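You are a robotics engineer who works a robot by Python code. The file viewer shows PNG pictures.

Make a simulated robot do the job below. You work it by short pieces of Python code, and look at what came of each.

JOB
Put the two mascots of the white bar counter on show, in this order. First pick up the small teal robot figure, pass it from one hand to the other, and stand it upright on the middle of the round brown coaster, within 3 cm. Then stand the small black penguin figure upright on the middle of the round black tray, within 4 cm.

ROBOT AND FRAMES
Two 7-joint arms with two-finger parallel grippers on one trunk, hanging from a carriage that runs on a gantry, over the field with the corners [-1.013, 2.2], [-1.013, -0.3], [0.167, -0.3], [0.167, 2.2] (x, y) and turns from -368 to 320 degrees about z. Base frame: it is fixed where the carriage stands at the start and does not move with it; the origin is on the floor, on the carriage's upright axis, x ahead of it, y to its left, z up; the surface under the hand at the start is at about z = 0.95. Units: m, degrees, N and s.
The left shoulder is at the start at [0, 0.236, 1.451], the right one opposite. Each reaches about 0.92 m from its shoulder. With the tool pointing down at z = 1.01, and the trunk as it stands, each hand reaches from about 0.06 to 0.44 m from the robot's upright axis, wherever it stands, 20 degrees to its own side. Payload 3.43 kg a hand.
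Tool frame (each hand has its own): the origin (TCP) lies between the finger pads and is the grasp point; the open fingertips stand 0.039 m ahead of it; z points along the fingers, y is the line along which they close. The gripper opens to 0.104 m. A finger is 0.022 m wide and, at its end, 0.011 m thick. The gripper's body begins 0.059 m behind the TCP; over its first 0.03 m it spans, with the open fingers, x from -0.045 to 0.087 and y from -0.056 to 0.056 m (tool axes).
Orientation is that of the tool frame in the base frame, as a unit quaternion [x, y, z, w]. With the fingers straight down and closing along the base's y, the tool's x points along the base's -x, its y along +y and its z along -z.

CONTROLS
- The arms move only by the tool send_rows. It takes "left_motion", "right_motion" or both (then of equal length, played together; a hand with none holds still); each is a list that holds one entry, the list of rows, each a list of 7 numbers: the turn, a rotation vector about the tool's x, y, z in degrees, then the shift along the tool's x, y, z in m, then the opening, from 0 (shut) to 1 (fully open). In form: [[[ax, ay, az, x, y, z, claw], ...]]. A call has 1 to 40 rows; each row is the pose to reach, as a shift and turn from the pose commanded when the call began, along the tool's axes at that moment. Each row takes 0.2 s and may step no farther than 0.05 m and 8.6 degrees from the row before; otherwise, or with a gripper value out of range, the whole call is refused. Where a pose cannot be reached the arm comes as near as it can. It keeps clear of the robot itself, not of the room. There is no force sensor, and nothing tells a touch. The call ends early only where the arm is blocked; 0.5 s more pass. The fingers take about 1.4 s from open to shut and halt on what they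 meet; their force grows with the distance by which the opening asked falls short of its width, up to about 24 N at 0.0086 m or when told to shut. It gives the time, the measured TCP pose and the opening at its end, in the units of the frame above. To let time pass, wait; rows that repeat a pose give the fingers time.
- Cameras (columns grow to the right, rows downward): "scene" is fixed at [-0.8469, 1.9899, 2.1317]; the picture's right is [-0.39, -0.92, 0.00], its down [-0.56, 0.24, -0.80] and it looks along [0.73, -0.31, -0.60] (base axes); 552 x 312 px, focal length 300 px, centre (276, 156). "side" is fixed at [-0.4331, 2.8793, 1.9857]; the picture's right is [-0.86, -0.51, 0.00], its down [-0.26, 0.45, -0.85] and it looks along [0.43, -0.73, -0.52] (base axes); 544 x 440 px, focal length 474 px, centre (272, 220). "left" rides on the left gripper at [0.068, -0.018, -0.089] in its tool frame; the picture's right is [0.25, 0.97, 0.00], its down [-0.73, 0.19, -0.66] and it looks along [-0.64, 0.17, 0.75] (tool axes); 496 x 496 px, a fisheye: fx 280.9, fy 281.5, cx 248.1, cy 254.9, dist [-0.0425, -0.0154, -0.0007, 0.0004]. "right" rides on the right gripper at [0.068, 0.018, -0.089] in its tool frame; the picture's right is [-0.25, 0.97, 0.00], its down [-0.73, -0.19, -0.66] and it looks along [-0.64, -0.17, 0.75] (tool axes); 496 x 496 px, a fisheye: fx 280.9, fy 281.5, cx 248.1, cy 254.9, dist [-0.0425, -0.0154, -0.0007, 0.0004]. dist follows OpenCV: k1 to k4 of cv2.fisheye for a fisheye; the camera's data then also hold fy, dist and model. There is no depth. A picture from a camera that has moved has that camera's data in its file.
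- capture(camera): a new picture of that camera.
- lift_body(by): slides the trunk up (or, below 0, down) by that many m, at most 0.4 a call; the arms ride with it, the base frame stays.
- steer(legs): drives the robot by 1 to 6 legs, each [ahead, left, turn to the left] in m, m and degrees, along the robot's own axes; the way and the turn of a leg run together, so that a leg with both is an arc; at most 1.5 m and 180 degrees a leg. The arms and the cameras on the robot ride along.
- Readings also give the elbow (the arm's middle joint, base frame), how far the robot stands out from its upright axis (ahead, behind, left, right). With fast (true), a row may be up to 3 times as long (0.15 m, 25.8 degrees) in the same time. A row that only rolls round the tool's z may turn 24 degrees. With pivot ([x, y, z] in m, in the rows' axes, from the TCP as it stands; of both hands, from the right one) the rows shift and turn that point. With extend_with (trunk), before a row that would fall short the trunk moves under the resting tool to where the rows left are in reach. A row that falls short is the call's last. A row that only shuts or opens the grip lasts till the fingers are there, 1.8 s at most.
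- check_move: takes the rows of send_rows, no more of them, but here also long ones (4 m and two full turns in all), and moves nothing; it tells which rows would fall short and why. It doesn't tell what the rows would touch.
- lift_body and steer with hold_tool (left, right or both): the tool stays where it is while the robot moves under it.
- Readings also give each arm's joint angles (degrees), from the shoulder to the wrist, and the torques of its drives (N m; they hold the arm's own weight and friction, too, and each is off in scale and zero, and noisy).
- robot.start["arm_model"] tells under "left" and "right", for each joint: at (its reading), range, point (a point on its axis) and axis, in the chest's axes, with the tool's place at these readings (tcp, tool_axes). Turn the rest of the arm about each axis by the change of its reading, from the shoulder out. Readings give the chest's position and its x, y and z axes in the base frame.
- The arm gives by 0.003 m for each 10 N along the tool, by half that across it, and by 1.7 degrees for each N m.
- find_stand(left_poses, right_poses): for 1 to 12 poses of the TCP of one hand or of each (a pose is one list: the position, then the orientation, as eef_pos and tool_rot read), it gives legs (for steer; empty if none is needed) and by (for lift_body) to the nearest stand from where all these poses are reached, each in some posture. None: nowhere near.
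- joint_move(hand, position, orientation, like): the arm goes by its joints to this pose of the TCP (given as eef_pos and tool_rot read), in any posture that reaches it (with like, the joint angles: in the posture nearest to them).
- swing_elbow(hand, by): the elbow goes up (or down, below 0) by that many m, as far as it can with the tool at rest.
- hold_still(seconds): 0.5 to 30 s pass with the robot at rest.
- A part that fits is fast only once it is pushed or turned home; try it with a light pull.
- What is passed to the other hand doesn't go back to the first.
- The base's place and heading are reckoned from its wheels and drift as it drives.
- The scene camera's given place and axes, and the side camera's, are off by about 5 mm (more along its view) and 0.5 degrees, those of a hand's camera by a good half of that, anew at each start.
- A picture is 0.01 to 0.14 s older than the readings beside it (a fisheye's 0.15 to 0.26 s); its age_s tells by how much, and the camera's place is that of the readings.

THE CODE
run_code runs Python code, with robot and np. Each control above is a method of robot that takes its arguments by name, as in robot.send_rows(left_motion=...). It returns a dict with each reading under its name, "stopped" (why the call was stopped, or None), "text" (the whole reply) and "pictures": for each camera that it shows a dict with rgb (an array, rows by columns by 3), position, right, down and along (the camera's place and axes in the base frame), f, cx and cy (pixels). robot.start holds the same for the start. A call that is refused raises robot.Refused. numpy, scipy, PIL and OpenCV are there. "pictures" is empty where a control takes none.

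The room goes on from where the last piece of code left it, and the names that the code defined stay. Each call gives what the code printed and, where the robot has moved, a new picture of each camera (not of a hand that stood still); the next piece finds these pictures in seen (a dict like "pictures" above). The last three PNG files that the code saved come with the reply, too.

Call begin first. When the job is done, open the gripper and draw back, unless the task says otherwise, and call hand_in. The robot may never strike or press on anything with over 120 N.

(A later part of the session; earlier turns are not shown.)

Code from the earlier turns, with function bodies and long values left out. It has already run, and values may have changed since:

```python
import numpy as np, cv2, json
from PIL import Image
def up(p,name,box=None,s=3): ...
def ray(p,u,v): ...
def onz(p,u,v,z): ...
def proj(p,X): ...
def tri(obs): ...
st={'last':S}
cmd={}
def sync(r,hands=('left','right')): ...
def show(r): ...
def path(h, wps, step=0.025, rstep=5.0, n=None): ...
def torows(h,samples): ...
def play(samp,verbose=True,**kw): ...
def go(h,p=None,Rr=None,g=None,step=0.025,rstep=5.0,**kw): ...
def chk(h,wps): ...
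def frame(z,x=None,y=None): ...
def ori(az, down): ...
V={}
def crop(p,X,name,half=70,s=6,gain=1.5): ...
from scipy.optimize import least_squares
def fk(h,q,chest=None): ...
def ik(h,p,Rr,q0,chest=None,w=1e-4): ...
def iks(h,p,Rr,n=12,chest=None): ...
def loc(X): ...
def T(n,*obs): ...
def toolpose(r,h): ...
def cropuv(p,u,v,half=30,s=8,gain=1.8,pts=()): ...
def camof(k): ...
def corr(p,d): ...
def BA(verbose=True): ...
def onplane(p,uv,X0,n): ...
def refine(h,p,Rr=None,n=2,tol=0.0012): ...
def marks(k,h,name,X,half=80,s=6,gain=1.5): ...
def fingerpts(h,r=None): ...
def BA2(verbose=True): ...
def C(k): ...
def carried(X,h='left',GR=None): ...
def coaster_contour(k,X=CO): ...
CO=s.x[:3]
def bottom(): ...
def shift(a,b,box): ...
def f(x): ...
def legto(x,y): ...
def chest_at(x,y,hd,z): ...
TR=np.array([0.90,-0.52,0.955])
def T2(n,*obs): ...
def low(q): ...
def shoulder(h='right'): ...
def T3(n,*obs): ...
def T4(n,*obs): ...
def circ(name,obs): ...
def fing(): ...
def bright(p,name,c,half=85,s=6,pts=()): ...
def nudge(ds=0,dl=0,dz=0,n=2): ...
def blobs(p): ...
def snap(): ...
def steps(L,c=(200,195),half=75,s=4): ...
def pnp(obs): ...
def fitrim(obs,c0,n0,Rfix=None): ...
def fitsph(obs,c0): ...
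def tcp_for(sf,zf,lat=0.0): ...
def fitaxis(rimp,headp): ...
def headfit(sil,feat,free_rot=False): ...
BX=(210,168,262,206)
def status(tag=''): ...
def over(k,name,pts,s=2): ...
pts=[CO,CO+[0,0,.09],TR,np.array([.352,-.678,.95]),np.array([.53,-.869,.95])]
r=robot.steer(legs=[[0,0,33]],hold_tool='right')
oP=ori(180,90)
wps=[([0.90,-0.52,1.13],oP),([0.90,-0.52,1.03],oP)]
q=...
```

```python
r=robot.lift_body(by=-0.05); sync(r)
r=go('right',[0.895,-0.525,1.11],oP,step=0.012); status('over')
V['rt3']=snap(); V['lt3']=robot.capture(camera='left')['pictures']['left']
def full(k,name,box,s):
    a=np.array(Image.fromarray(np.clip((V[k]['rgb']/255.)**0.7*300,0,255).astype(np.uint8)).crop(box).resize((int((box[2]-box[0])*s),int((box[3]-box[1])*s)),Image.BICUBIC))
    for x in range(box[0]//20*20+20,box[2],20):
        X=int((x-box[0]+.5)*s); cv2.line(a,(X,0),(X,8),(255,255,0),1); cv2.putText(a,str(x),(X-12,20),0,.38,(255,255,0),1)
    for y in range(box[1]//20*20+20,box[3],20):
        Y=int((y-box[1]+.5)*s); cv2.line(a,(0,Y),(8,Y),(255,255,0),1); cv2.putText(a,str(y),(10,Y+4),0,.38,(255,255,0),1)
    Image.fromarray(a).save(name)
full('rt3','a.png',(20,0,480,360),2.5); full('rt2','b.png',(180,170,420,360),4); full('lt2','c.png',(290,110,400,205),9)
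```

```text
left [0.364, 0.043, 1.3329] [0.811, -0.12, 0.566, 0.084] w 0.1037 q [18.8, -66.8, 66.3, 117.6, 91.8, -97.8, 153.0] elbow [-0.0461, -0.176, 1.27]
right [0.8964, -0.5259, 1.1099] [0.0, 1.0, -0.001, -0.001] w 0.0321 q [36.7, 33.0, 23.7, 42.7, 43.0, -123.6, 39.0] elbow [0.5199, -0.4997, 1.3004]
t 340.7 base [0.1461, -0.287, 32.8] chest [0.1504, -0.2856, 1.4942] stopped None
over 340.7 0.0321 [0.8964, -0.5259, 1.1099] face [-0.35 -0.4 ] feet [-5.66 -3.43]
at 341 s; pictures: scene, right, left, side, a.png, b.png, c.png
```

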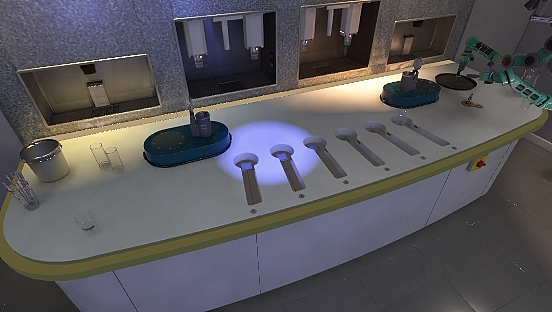

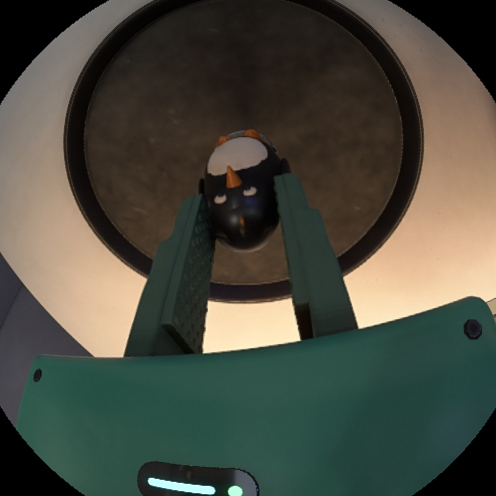

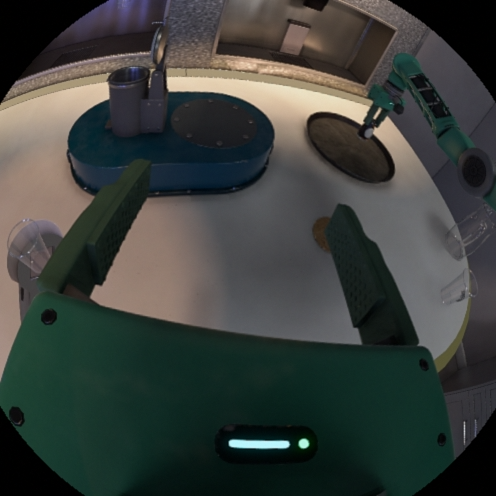

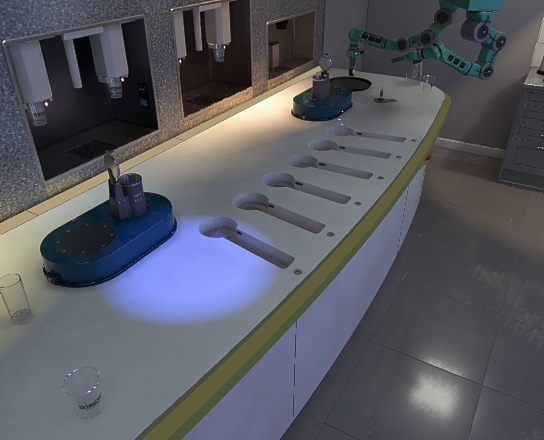

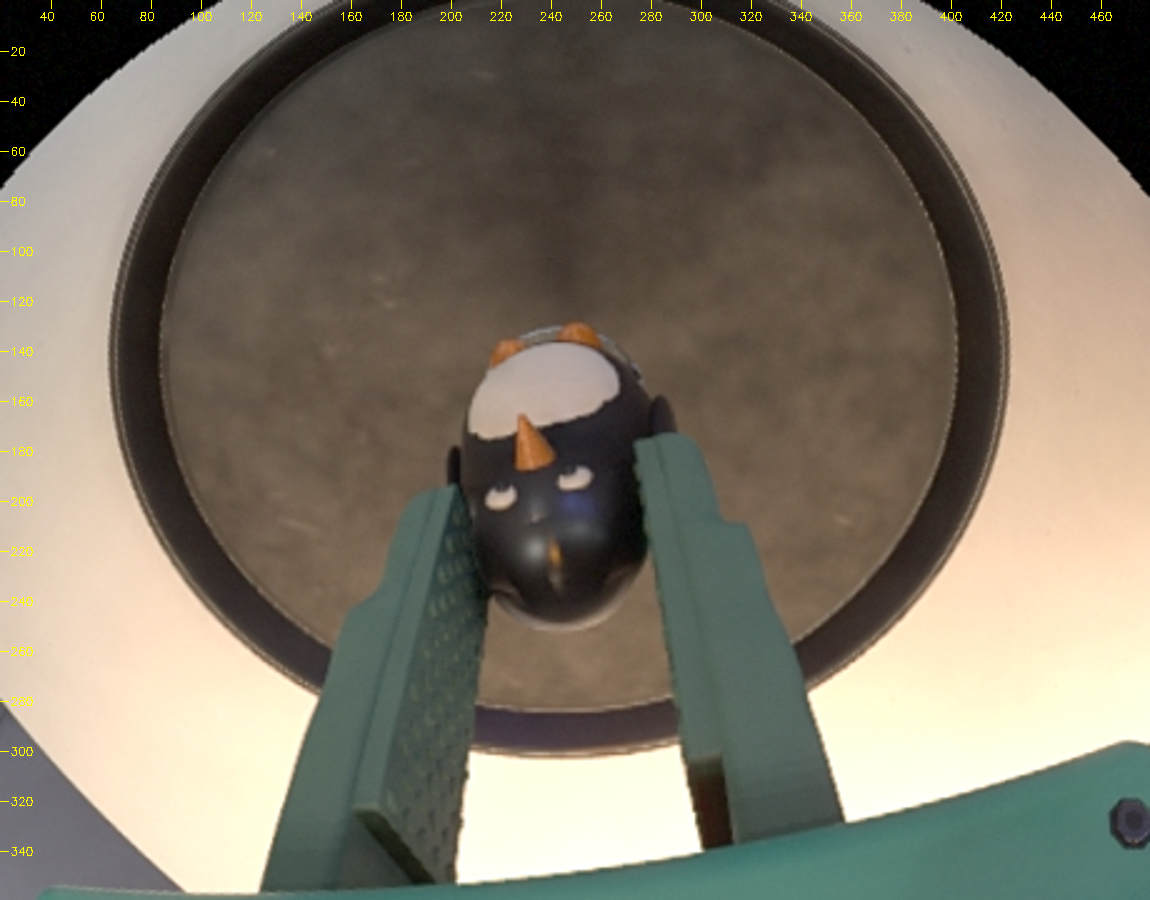

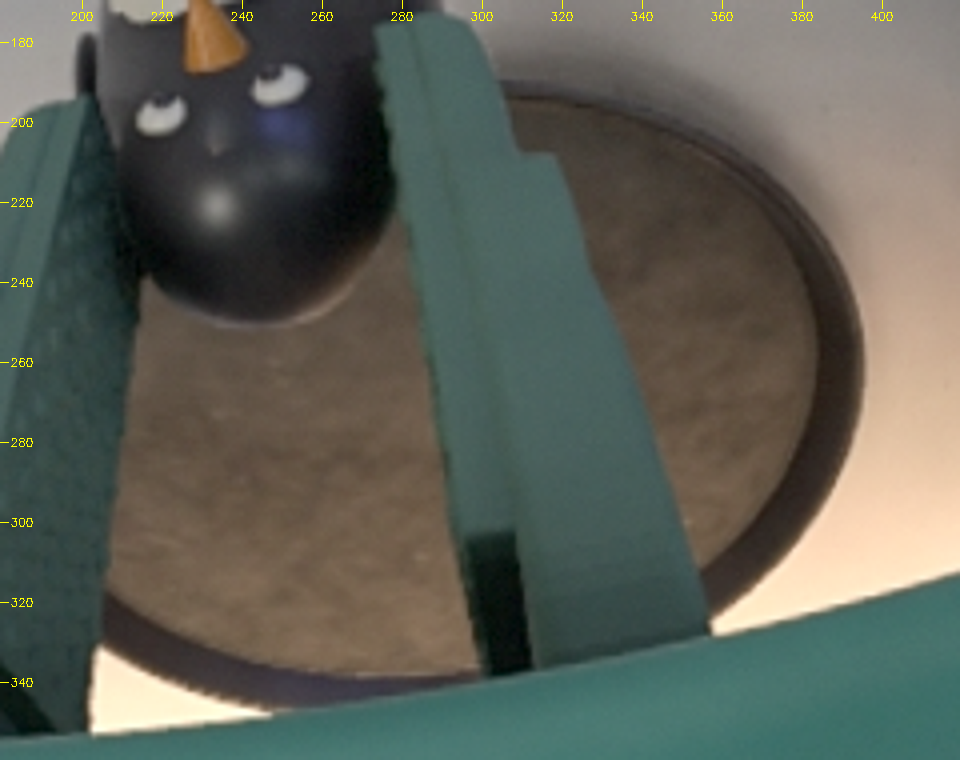

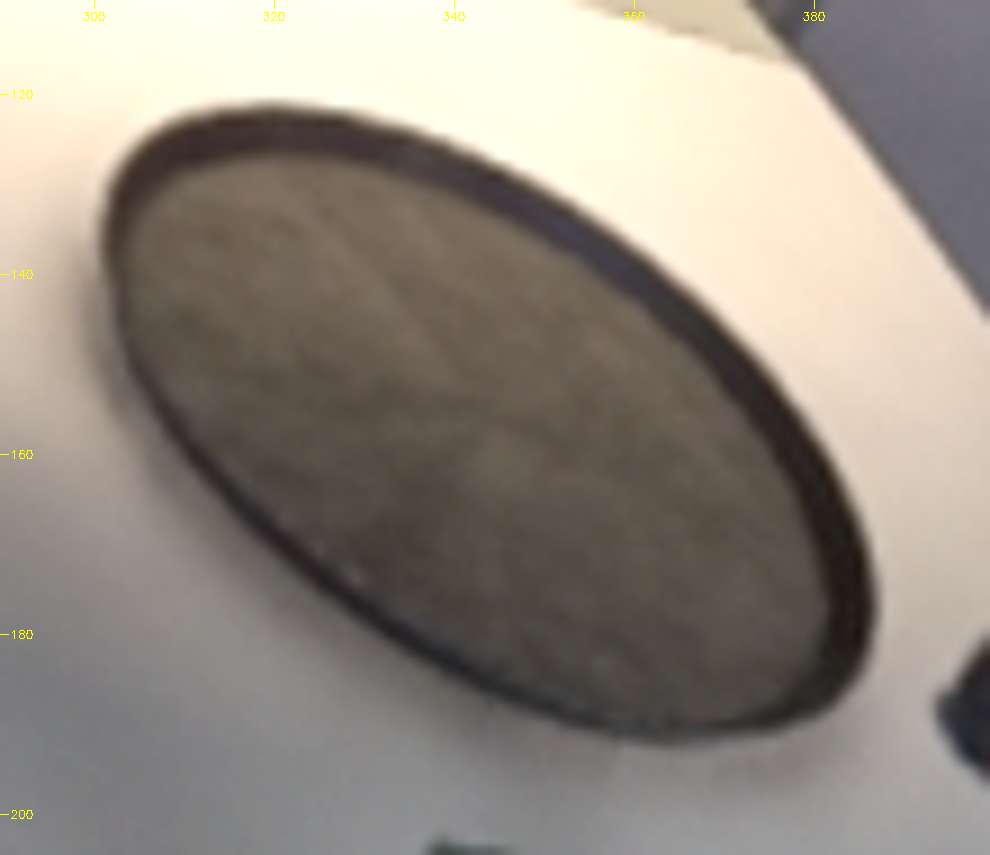

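```python
cv3=lambda L:[(20+x/2.5-.5,y/2.5-.5) for x,y in L]; cv2_=lambda L:[(180+x/4-.5,170+y/4-.5) for x,y in L]; cvl=lambda L:[(290+x/9-.5,110+y/9-.5) for x,y in L]
mat={'rt3':cv3([(161,350),(186,225),(262,110),(360,38),(800,66),(900,180),(957,340),(925,500),(830,615),(560,712),(300,625),(200,503)]),
     'rt2':cv2_([(818,370),(790,470),(705,568),(400,676),(250,661),(110,595)]),
     'lt2':cvl([(280,154),(420,180),(620,287),(750,420),(828,600)])}
rimo={'rt3':cv3([(108,360),(140,205),(222,75),(850,45),(960,175),(1009,350),(970,540),(860,660),(560,757),(300,680),(160,538)]),
      'rt2':cv2_([(864,370),(830,490),(715,615),(270,712),(100,647)]),
      'lt2':cvl([(280,103),(440,138),(640,252),(790,400),(878,600),(100,240)])}
def fitc(obs,z0):
    f=lambda x: np.concatenate([[np.hypot(*(onz(C(k),*q,x[2])[:2]-x[:2]))-x[3] for q in obs[k]] for k in obs])*1000
    s=least_squares(f,[.9,-.52,z0,.17],x_scale=.01,loss='soft_l1'); print(s.x,np.round(np.sqrt(np.mean(s.fun**2)),2)); return s.x
m=fitc(mat,.955); ro=fitc(rimo,.975)
for z in(.955,):
    f=lambda x: [1000*(np.hypot(*(onz(C('rt3'),*q,z)[:2]-x[:2]))-x[2]) for q in mat['rt3']]
    s=least_squares(f,[.9,-.52,.17],x_scale=.01); print(z,s.x,np.round(s.fun,1))
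T3('speck',('rt3',(20+843/2.5-.5,520/2.5-.5)),('rt2',(180+690/4-.5,170+523/4-.5)))
x=headfit([(209,218),(222,242.5),(242,250.3),(262,245),(274,231)],{'bk':(228,165.3),'eA':(219.7,198.5),'eB':(249.3,190.7)},True)
```

```text
[ 0.9212 -0.5371  0.9612  0.1565] 2.58
[ 0.9213 -0.5378  0.976   0.1733] 3.0
0.955 [ 0.9249 -0.5368  0.1612] [ 0.1  0.6  1.   0.7 -0.2 -2.8  0.6  1.7 -0.3  0.5 -0.4 -1.5]
speck [ 1.0018 -0.4316  0.9525] [0.0015 0.0015]
head in tool [-0.0021 -0.0006  0.0179] rot [ 0.1 -2.9 -0.7] rms 0.21191197730129185
at 341 s; pictures: none, as the robot has not moved
```

```python
TC0=np.array([0.923,-0.537]); 
wps=[(np.r_[TC0,1.08],oP),(np.r_[TC0,1.03],oP)]
t=chk('right',wps);print(t)
r=go('right',np.r_[TC0,1.08],oP,step=0.008,verbose=False)
r=go('right',np.r_[TC0,1.047],oP,step=0.005,verbose=False); refine('right',np.r_[TC0,1.047]); show(st['last']); status('low')
T0=[]
for i in range(3):
    r=robot.hold_still(seconds=0.5); T0.append(r['right_joint torques'])
T0=np.mean(T0,0); print(T0); ref=snap(); V['rt4']=ref
for i in range(16):
    r=play({'right':path('right',[(cmd['right']['p']+[0,0,-0.001],None,None)],n=2)},verbose=False)
    im=snap(); fs=shift(ref,im,BX); tq=np.array(r['right_joint torques'])
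    print(r['right_eef_pos'],np.round(tq-T0,2)[1:4],fs,r['right_width'])
    if (tq-T0)[1:4].sum()<-2.6 or abs(fs).max()>0.7: break
bright(im,'a.png',(245,185),half=85,s=5);
```

```text
every row is in reach
right err [-0.0011 -0.0006 -0.0019]
left [0.3636, 0.043, 1.3328] [0.812, -0.12, 0.565, 0.086] w 0.1037 q [18.8, -66.8, 66.3, 117.6, 91.8, -97.8, 153.0] elbow [-0.0461, -0.176, 1.27]
right [0.9219, -0.5376, 1.0451] [0.001, 1.0, -0.001, -0.001] w 0.0321 q [37.6, 48.0, 8.0, 29.6, 32.4, -103.6, 27.7] elbow [0.5505, -0.507, 1.3272]
t 346.6 base [0.1461, -0.287, 32.8] chest [0.1501, -0.2856, 1.4942] stopped None
low 346.6 0.0321 [0.9219, -0.5376, 1.0451] face [-0.36 -0.4 ] feet [-6.75 -3.82]
[ 0.07   25.31   18.3733 10.69   -0.1167 -0.0133  0.01  ]
[0.9224, -0.5372, 1.044] [-0.17  0.39  0.23] [0.02 0.04] 0.0321
[0.9222, -0.5376, 1.044] [ 0.31 -0.39 -0.22] [0.01 0.04] 0.0321
[0.923, -0.5376, 1.0414] [0.02 0.16 0.12] [-0.    0.02] 0.0321
[0.9218, -0.5383, 1.0435] [-0.38  0.19  0.07] [0.02 0.01] 0.0321
[0.9227, -0.537, 1.0398] [-0.12 -0.06  0.22] [0.04 0.02] 0.0321
[0.922, -0.538, 1.0399] [-0.25  0.23  0.43] [0.   0.02] 0.0321
[0.9216, -0.5378, 1.0384] [0.26 0.17 0.28] [0.03 0.02] 0.0321
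[0.922, -0.5395, 1.037] [-0.35 -0.08  0.2 ] [0.03 0.01] 0.0321
[0.9241, -0.5377, 1.0389] [ 0.27 -0.14 -0.53] [0.03 0.01] 0.0321
[0.9225, -0.5381, 1.0358] [-0.1  -0.43 -0.31] [0.02 0.  ] 0.0321
[0.9225, -0.5381, 1.0358] [-0.78 -0.43 -0.29] [0.02 0.08] 0.0321
[0.9228, -0.5382, 1.0357] [-1.78 -1.21 -0.75] [0.01 0.11] 0.0321
at 356 s; pictures: scene, right, side, a.png
```

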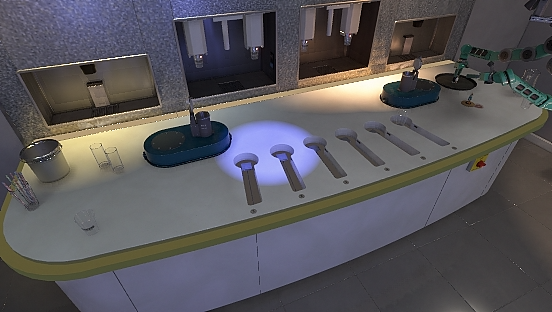

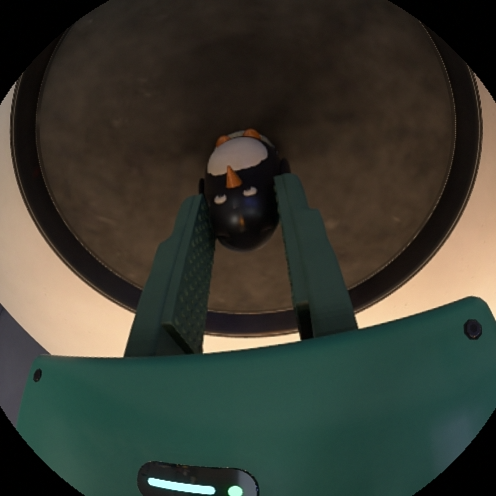

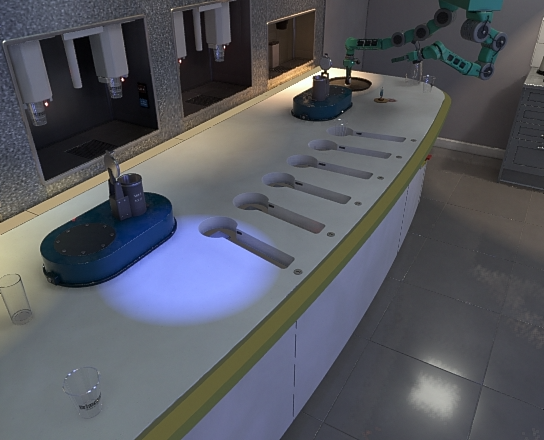

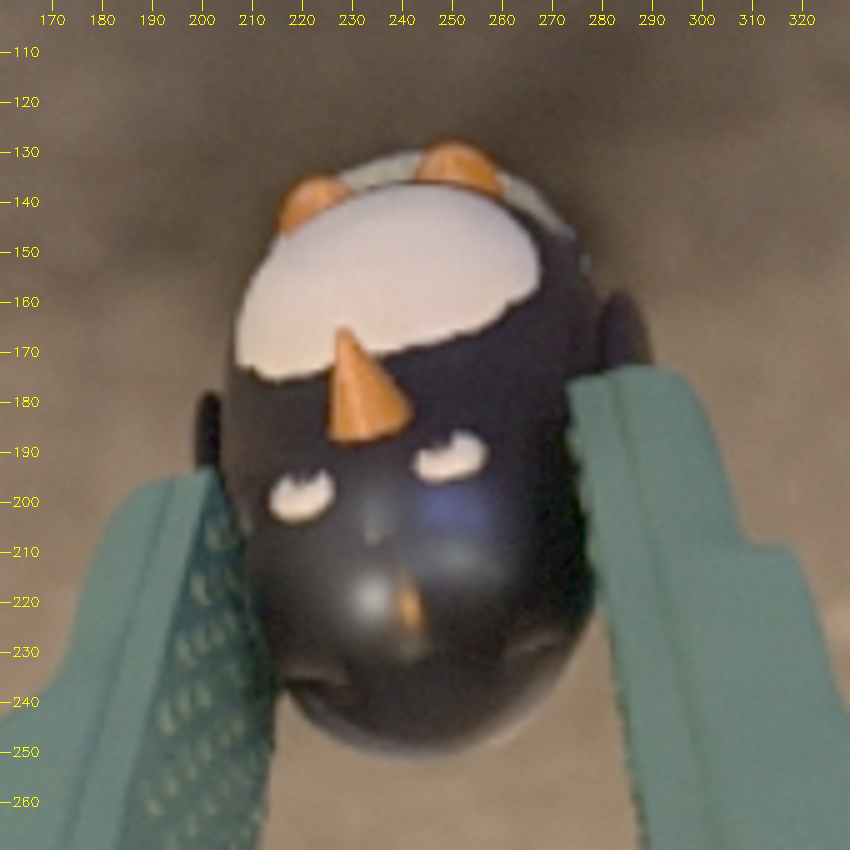

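```python
print(cmd['right'])
import inspect
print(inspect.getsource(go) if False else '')
p,R,g=cmd['right']
for gg in (0.28,0.33,0.37):
    r=go('right',None,None,g=gg)
    print(gg)
r=robot.hold_still(seconds=0.6)
show(r)
```

```text
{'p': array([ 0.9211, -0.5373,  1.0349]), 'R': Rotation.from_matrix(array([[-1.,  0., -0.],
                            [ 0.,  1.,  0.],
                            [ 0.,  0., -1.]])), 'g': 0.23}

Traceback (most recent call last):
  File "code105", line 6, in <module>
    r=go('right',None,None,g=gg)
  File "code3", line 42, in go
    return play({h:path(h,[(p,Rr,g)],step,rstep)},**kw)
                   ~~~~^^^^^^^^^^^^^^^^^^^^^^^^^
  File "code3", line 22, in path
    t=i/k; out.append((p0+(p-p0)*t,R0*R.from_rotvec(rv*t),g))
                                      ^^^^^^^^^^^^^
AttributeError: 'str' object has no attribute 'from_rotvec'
at 356 s; pictures: none, as the robot has not moved
```

```python
from scipy.spatial.transform import Rotation as R
print(cmd['right'])
for gg in (0.28,0.33,0.37):
    r=go('right',None,None,g=gg)
    print(gg)
r=robot.hold_still(seconds=0.6)
show(r)
```

```text
{'p': array([ 0.9211, -0.5373,  1.0349]), 'R': Rotation.from_matrix(array([[-1.,  0., -0.],
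                            [ 0.,  1.,  0.],
                            [ 0.,  0., -1.]])), 'g': 0.23}
left [0.3637, 0.0429, 1.3327] [0.811, -0.12, 0.566, 0.085] w 0.1037 q [18.8, -66.8, 66.3, 117.6, 91.8, -97.8, 153.0] elbow [-0.0461, -0.176, 1.27]
right [0.9228, -0.5381, 1.0363] [0.0, 1.0, 0.0, -0.001] w 0.0321 q [37.7, 50.4, 5.5, 27.4, 31.1, -100.6, 26.1] elbow [0.5554, -0.5056, 1.3297]
t 356.2 base [0.1461, -0.287, 32.8] chest [0.1502, -0.2856, 1.4942] stopped None
0.28
left [0.3636, 0.043, 1.3328] [0.812, -0.12, 0.565, 0.085] w 0.1037 q [18.8, -66.8, 66.3, 117.6, 91.8, -97.8, 153.0] elbow [-0.0461, -0.176, 1.27]
right [0.9231, -0.5393, 1.0336] [0.0, 1.0, 0.0, 0.0] w 0.0342 q [37.7, 49.8, 5.7, 27.8, 31.0, -100.4, 26.0] elbow [0.5536, -0.5064, 1.3304]
t 357.1 base [0.1461, -0.287, 32.8] chest [0.1501, -0.2856, 1.4942] stopped None
0.33
left [0.3636, 0.043, 1.3328] [0.812, -0.12, 0.565, 0.085] w 0.1037 q [18.8, -66.8, 66.3, 117.6, 91.8, -97.8, 153.0] elbow [-0.0461, -0.176, 1.27]
right [0.9232, -0.5393, 1.0337] [0.0, 1.0, 0.0, 0.0] w 0.0384 q [37.7, 49.9, 5.7, 27.8, 30.9, -100.4, 26.0] elbow [0.5535, -0.5066, 1.3299]
t 357.8 base [0.1461, -0.287, 32.8] chest [0.1501, -0.2856, 1.4942] stopped None
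0.37
left [0.3636, 0.043, 1.3328] [0.812, -0.12, 0.565, 0.085] w 0.1037 q [18.8, -66.8, 66.3, 117.6, 91.8, -97.8, 153.0] elbow [-0.0461, -0.176, 1.27]
right [0.9232, -0.5393, 1.0337] [0.0, 1.0, 0.0, 0.0] w 0.0384 q [37.7, 49.9, 5.7, 27.8, 30.9, -100.4, 26.0] elbow [0.5535, -0.5066, 1.3299]
t 358.4 base [0.1461, -0.287, 32.8] chest [0.1501, -0.2856, 1.4942] stopped None
at 358 s; pictures: scene, right, side
```

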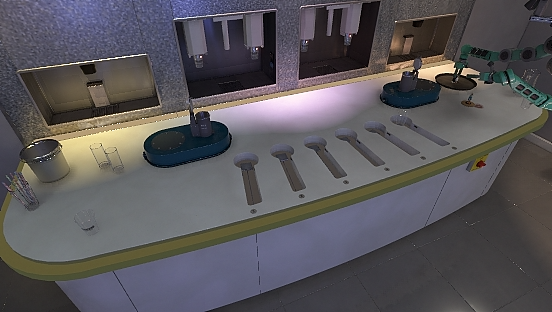

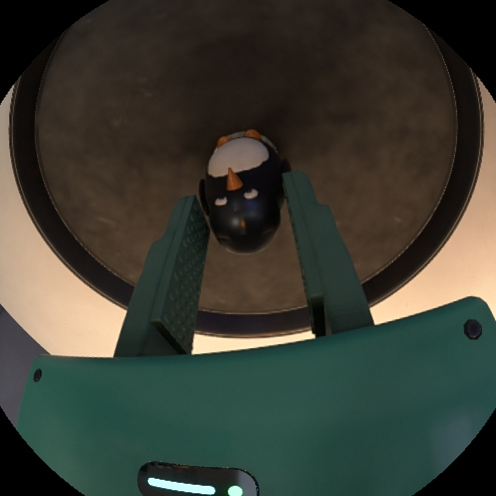

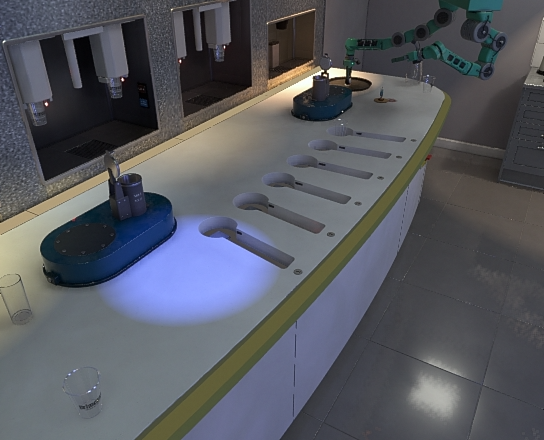

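```python
p=cmd['right']['p'].copy()
r=go('right',p+[0,0,0.005],None,g=0.42,step=0.002)
r=go('right',p+[0,0,0.012],None,g=0.50,step=0.003)
r=go('right',p+[0,0,0.04],None,g=0.6,step=0.006)
r=go('right',p+[0,0,0.10],None,g=0.6,step=0.015)
```

```text
left [0.3636, 0.043, 1.3328] [0.812, -0.12, 0.565, 0.085] w 0.1037 q [18.8, -66.8, 66.3, 117.6, 91.8, -97.8, 153.0] elbow [-0.0461, -0.176, 1.27]
right [0.9233, -0.5377, 1.0396] [0.0, 1.0, 0.0, 0.0] w 0.0433 q [37.7, 49.0, 6.8, 28.5, 31.5, -101.6, 26.6] elbow [0.551, -0.5079, 1.3262]
t 359.5 base [0.1461, -0.287, 32.8] chest [0.1501, -0.2856, 1.4942] stopped None
left [0.3636, 0.043, 1.3328] [0.812, -0.12, 0.565, 0.085] w 0.1037 q [18.8, -66.8, 66.3, 117.6, 91.8, -97.8, 153.0] elbow [-0.0461, -0.176, 1.27]
right [0.9222, -0.5366, 1.0451] [0.0, 1.0, 0.0, 0.0] w 0.0517 q [37.6, 47.8, 8.2, 29.5, 32.3, -103.3, 27.4] elbow [0.5511, -0.5076, 1.3251]
t 360.5 base [0.1461, -0.287, 32.8] chest [0.1501, -0.2856, 1.4942] stopped None
left [0.3637, 0.0429, 1.3328] [0.812, -0.12, 0.565, 0.085] w 0.1037 q [18.8, -66.8, 66.3, 117.6, 91.8, -97.8, 153.0] elbow [-0.0461, -0.176, 1.27]
right [0.9239, -0.5386, 1.0738] [0.0, 1.0, 0.0, 0.001] w 0.0626 q [37.7, 44.8, 13.1, 32.1, 35.2, -109.5, 30.3] elbow [0.5444, -0.5055, 1.3265]
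t 361.9 base [0.1461, -0.287, 32.8] chest [0.1502, -0.2856, 1.4942] stopped None
left [0.3635, 0.043, 1.3327] [0.812, -0.12, 0.565, 0.085] w 0.1037 q [18.8, -66.8, 66.3, 117.6, 91.8, -97.8, 153.0] elbow [-0.0461, -0.176, 1.27]
right [0.9227, -0.5383, 1.1334] [0.0, 1.0, -0.001, 0.0] w 0.0626 q [37.7, 41.7, 21.6, 34.4, 41.3, -120.8, 36.5] elbow [0.5463, -0.5055, 1.3331]
t 363.4 base [0.1461, -0.287, 32.8] chest [0.15, -0.2856, 1.4942] stopped None
at 363 s; pictures: scene, right, side
```

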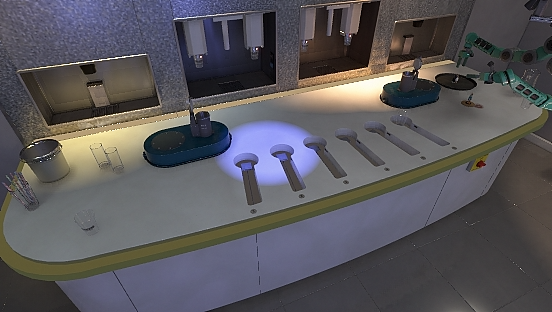

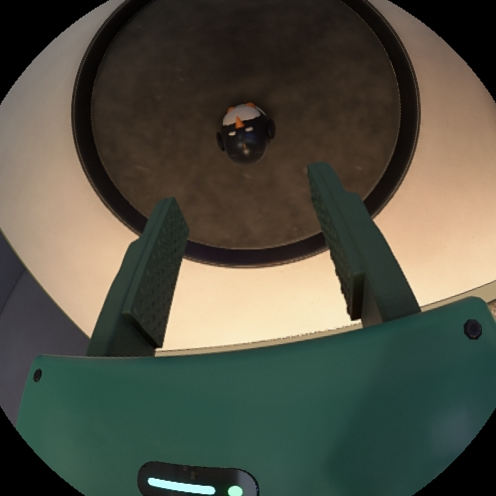

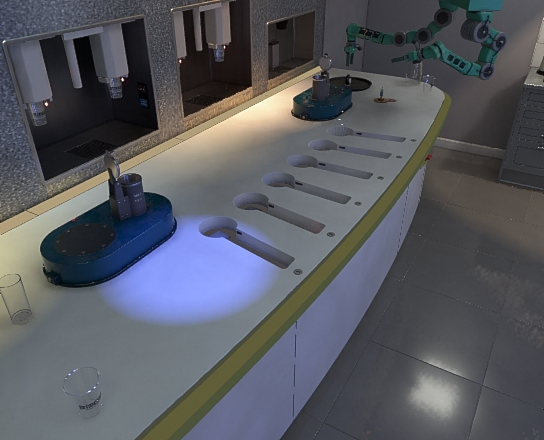

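```python
V['rF1']=seen['right']
print(chk('right',[(np.array([0.80,-0.53,1.18]),ori(180,90)),(np.array([0.70,-0.52,1.19]),ori(180,90))]))
r=go('right',np.array([0.90,-0.535,1.17]),None,g=1.0,step=0.02)
r=go('right',np.array([0.76,-0.52,1.18]),None,g=1.0,step=0.025)
```

```text
every row is in reach
left [0.3637, 0.0437, 1.3327] [0.811, -0.12, 0.566, 0.084] w 0.1037 q [18.8, -67.2, 66.4, 117.4, 91.8, -97.6, 152.5] elbow [-0.0492, -0.1759, 1.27]
right [0.9015, -0.5355, 1.1698] [0.001, 1.0, -0.001, 0.003] w 0.1038 q [37.5, 34.2, 29.2, 41.5, 48.3, -132.0, 43.6] elbow [0.5274, -0.5021, 1.3231]
t 364.5 base [0.1461, -0.287, 32.8] chest [0.1499, -0.285, 1.4967] stopped None
left [0.3638, 0.0419, 1.3318] [0.811, -0.12, 0.566, 0.085] w 0.1037 q [18.8, -66.0, 64.8, 117.9, 91.7, -97.5, 152.5] elbow [-0.0497, -0.1739, 1.2713]
right [0.7626, -0.5191, 1.18] [0.0, 1.0, -0.001, 0.003] w 0.1038 q [37.1, -7.7, 59.4, 63.6, 64.7, -153.5, 60.4] elbow [0.4049, -0.4951, 1.2667]
t 366.1 base [0.1461, -0.287, 32.8] chest [0.1494, -0.2841, 1.4985] stopped None
at 366 s; pictures: scene, right, side
```

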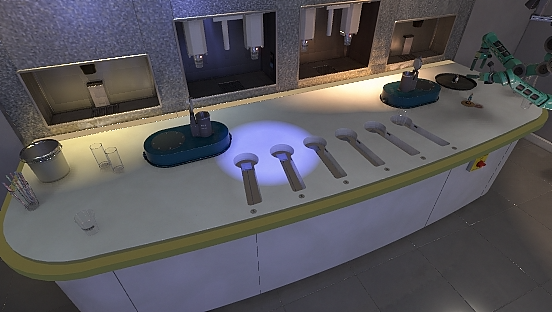

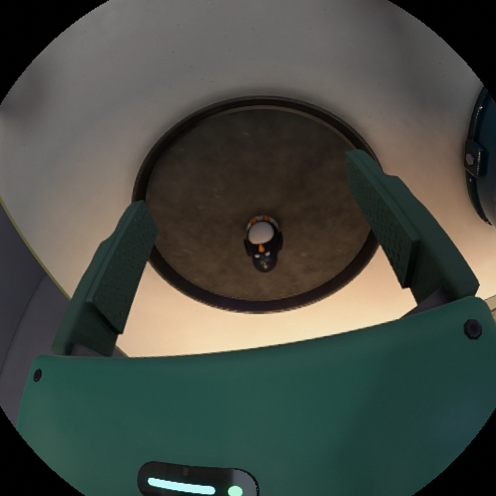

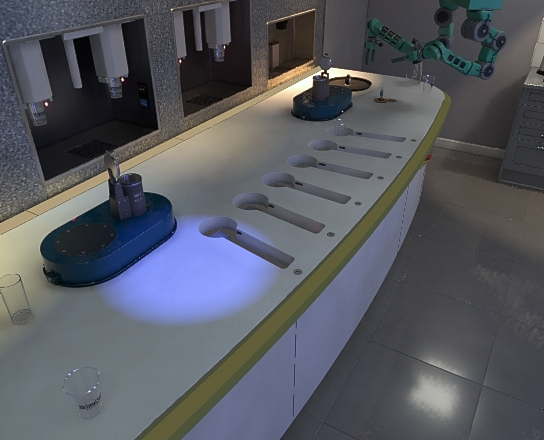

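```python
V['rF2']=seen['right']
from PIL import Image, ImageDraw
def zoom(pic,box,s,name,gain=1.6):
    im=Image.fromarray(np.clip(pic['rgb'].astype(float)*gain,0,255).astype(np.uint8)).crop(box)
    im=im.resize((im.width*s,im.height*s),Image.BICUBIC); return im
c=C('rF2')
# outer rim points in rF2
rim=[(133,198),(150,145),(200,108),(260,96),(320,109),(375,160),(260,313),(200,299),(320,299),(160,270),(365,262)]
P=np.array([onz(c,u,v,0.976) for u,v in rim])[:,:2]
A=np.c_[2*P,np.ones(len(P))]; s_=np.linalg.lstsq(A,(P**2).sum(1),rcond=None)[0]
print('rim centre',s_[:2],'r',np.sqrt(s_[2]+s_[:2]@s_[:2]))
print('beak',T3('beak',('rF1',(239,123)),('rF2',(261,247))))
print('head',T3('head',('rF1',(245,142)),('rF2',(264,260))))
im=zoom(V['rF2'],(215,190,315,290),8,'a',2.0); d=ImageDraw.Draw(im)
for z in (0.955,1.0,1.04):
    u,v=proj(c,np.array([s_[0],s_[1],z]))[:2]; u=(u-215+.5)*8; v=(v-190+.5)*8
    d.ellipse([u-4,v-4,u+4,v+4],outline='lime')
im.save('pz.png')
zoom(seen['side'],(290,40,450,130),6,'b',1.4).save('sz.png')
zoom(seen['scene'],(410,45,552,125),7,'c',1.4).save('cz.png')
```

```text
rim centre [ 0.9117 -0.5364] r 0.17126181379829442
beak [ 0.905  -0.5376  1.0168] [0.0002 0.0002]
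beak [ 0.905  -0.5376  1.0168]
head [ 0.9182 -0.5369  1.0253] [0.0006 0.0006]
head [ 0.9182 -0.5369  1.0253]
at 366 s; pictures: pz.png, sz.png, cz.png
```

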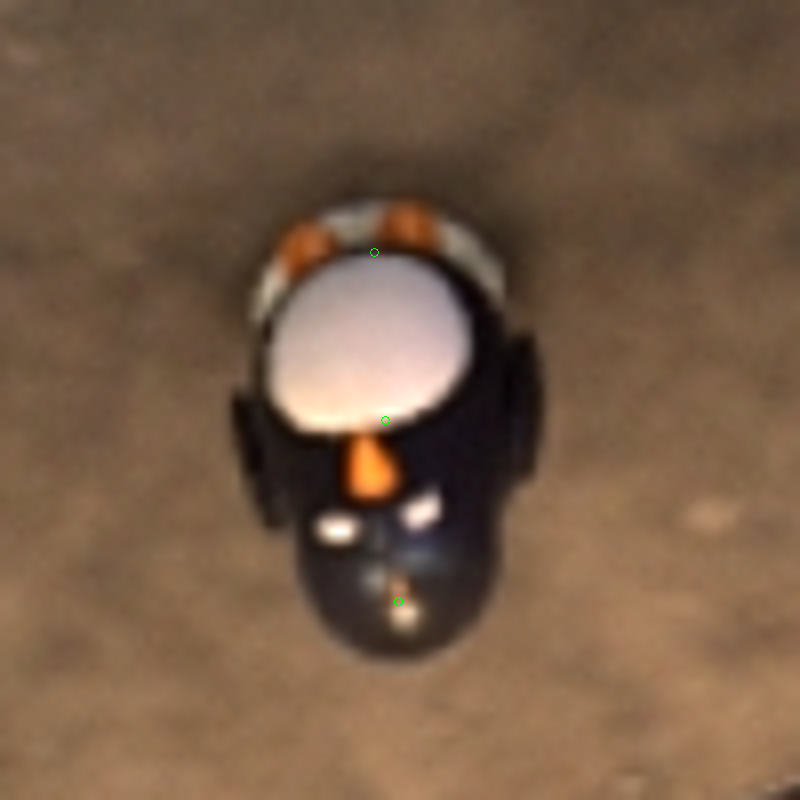

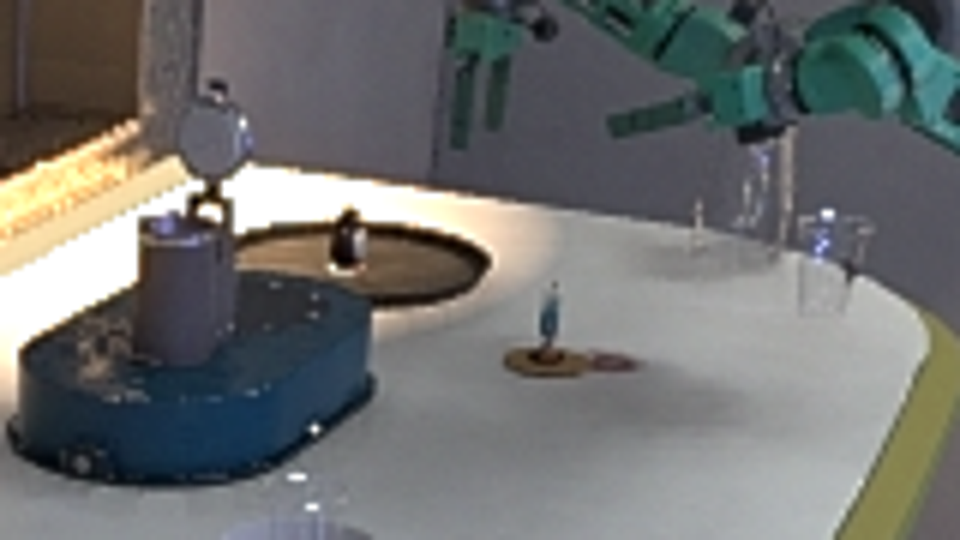

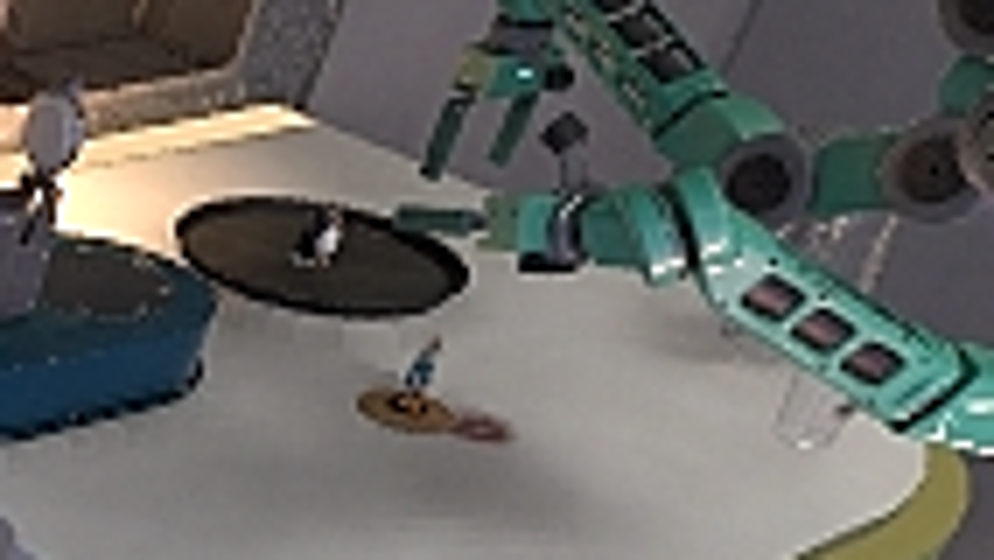

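```python
r=go('right',np.array([0.72,-0.52,1.23]),None,g=1.0,step=0.02)
r=robot.hold_still(seconds=3)
a=robot.capture(camera='side')['pictures']['side']; b=robot.capture(camera='scene')['pictures']['scene']
s0=robot.start['pictures']
def pair(p0,p1,box,s,name):
    i0=zoom(p0,box,s,'',1.4); i1=zoom(p1,box,s,'',1.4)
    im=Image.new('RGB',(i0.width,i0.height*2)); im.paste(i0,(0,0)); im.paste(i1,(0,i0.height)); im.save(name)
pair(s0['side'],a,(280,40,460,140),5,'cmp_side.png')
pair(s0['scene'],b,(360,45,552,135),5,'cmp_scene.png')
pair(s0['scene'],b,(0,0,552,312),2,'cmp_all.png')
```

```text
left [0.3636, 0.0418, 1.332] [0.812, -0.12, 0.566, 0.085] w 0.1037 q [18.8, -60.0, 56.2, 120.6, 91.7, -97.6, 152.6] elbow [-0.0466, -0.1751, 1.2724]
right [0.7212, -0.5196, 1.2296] [0.001, 1.0, -0.001, 0.003] w 0.1038 q [37.6, -22.8, 78.4, 61.5, 69.8, -159.2, 65.0] elbow [0.3683, -0.4907, 1.3062]
t 367.3 base [0.1461, -0.287, 32.8] chest [0.1499, -0.2844, 1.5145] stopped None
at 370 s; pictures: scene, right, side, cmp_side.png, cmp_scene.png, cmp_all.png
```

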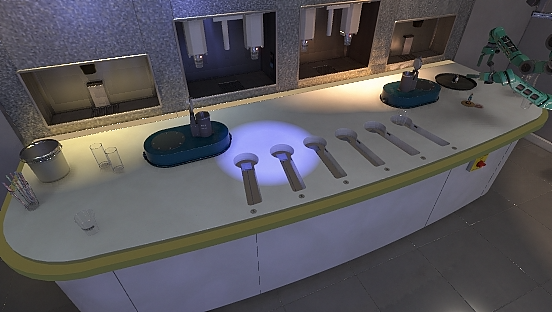

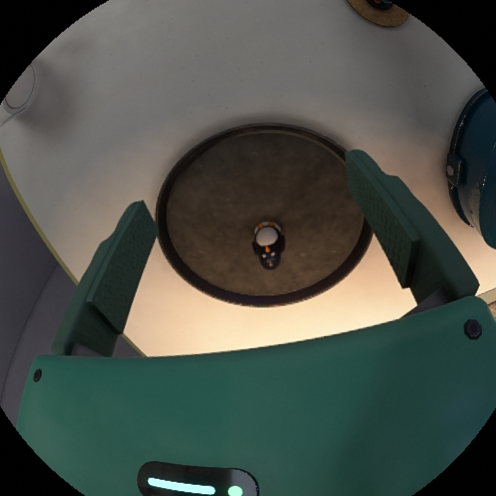

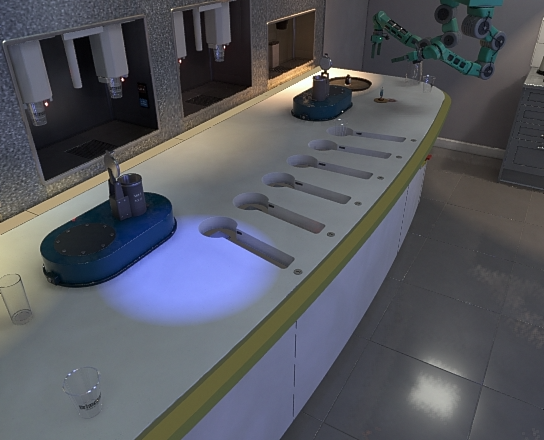

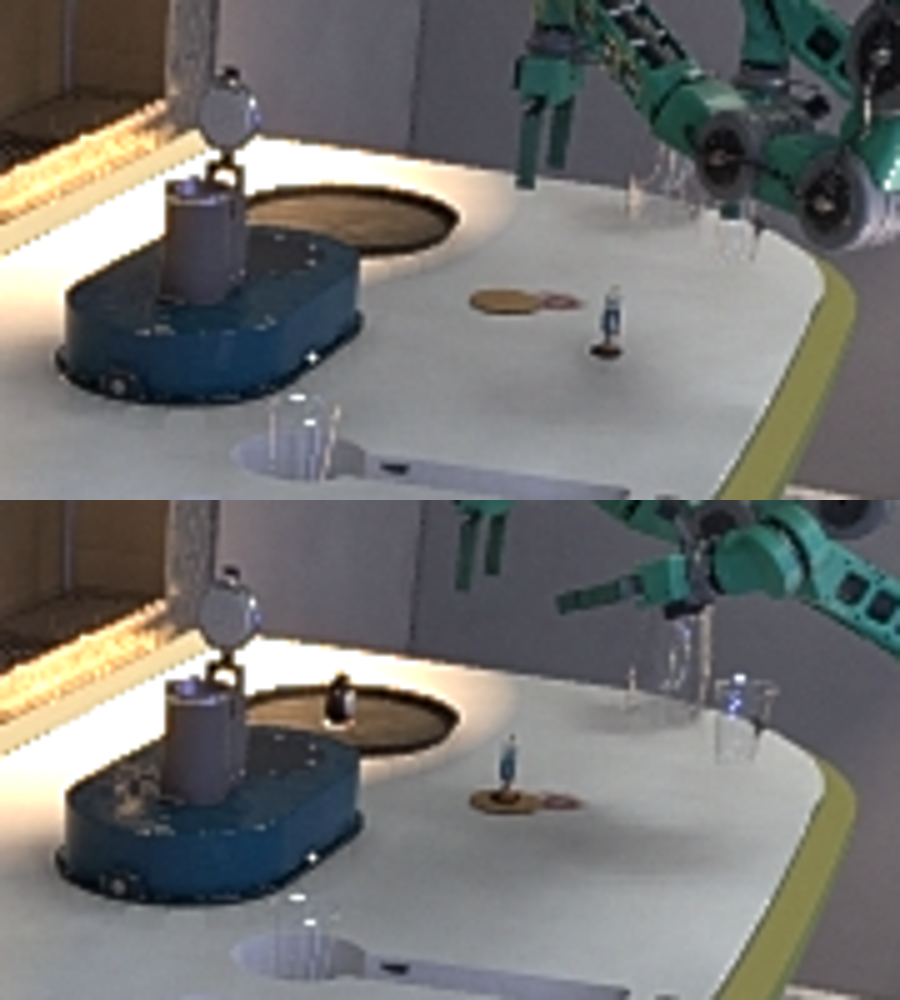

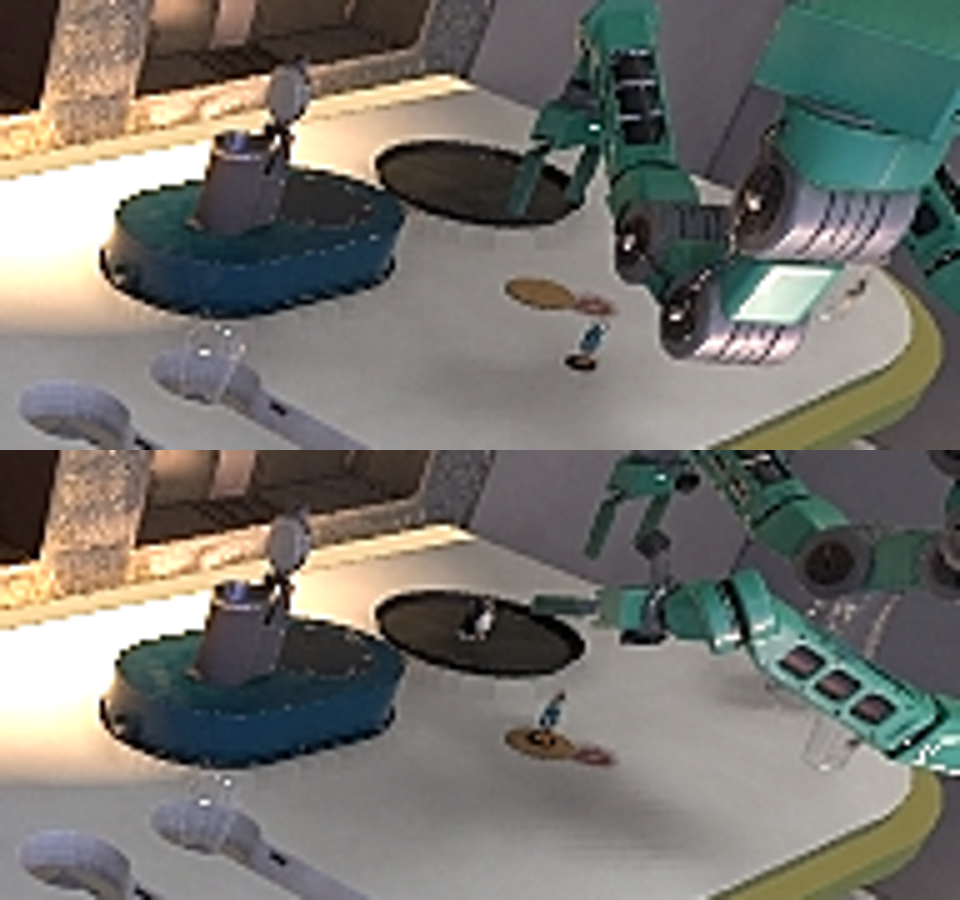

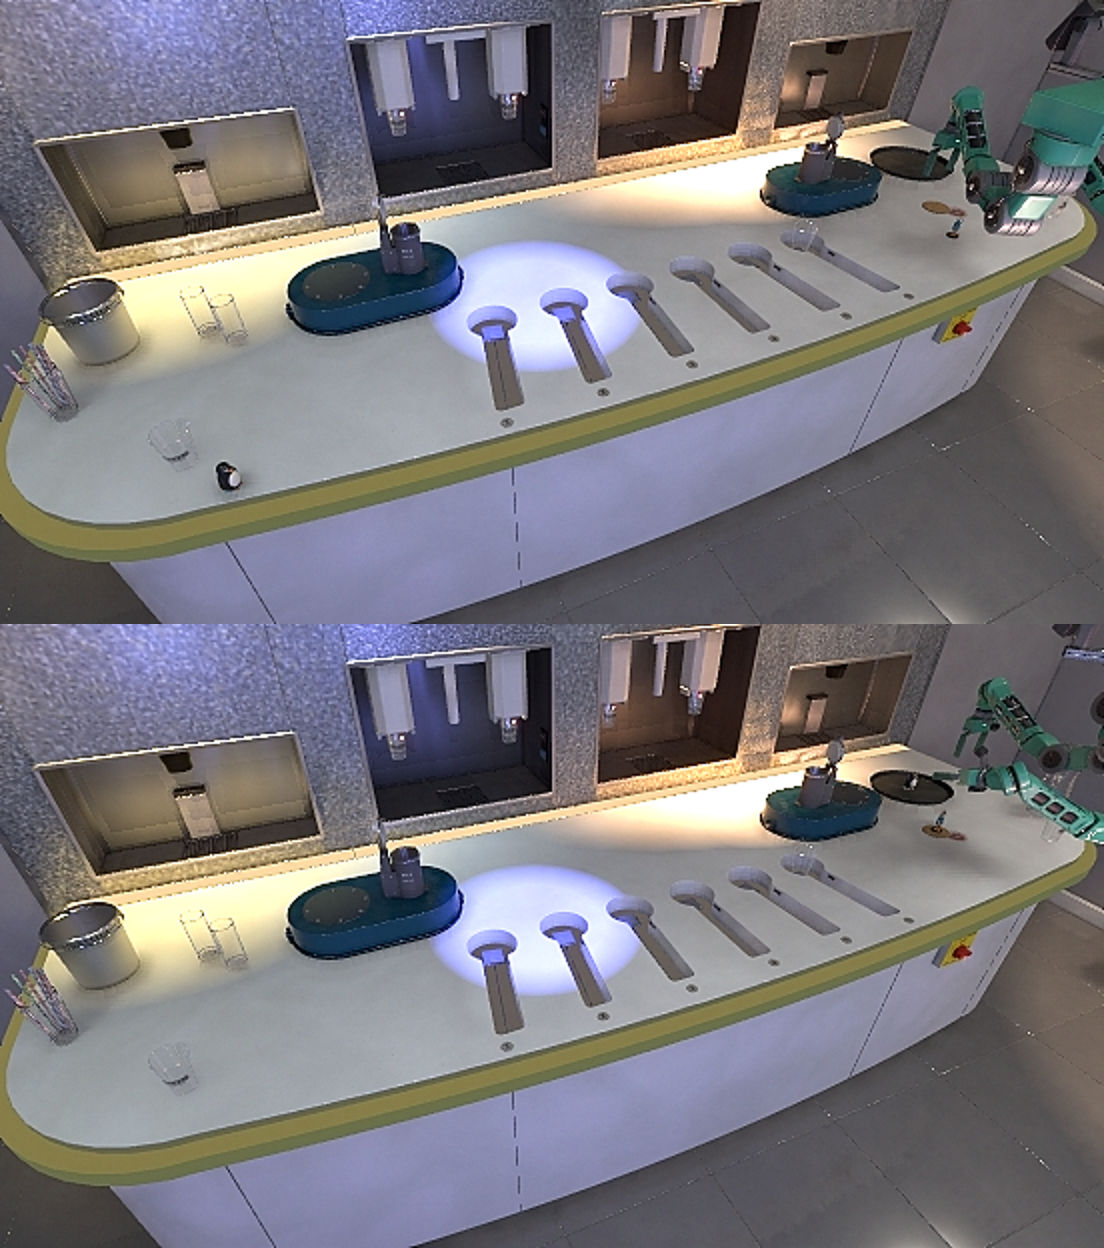

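Request:
hand_in()

```text
Handed in.
```

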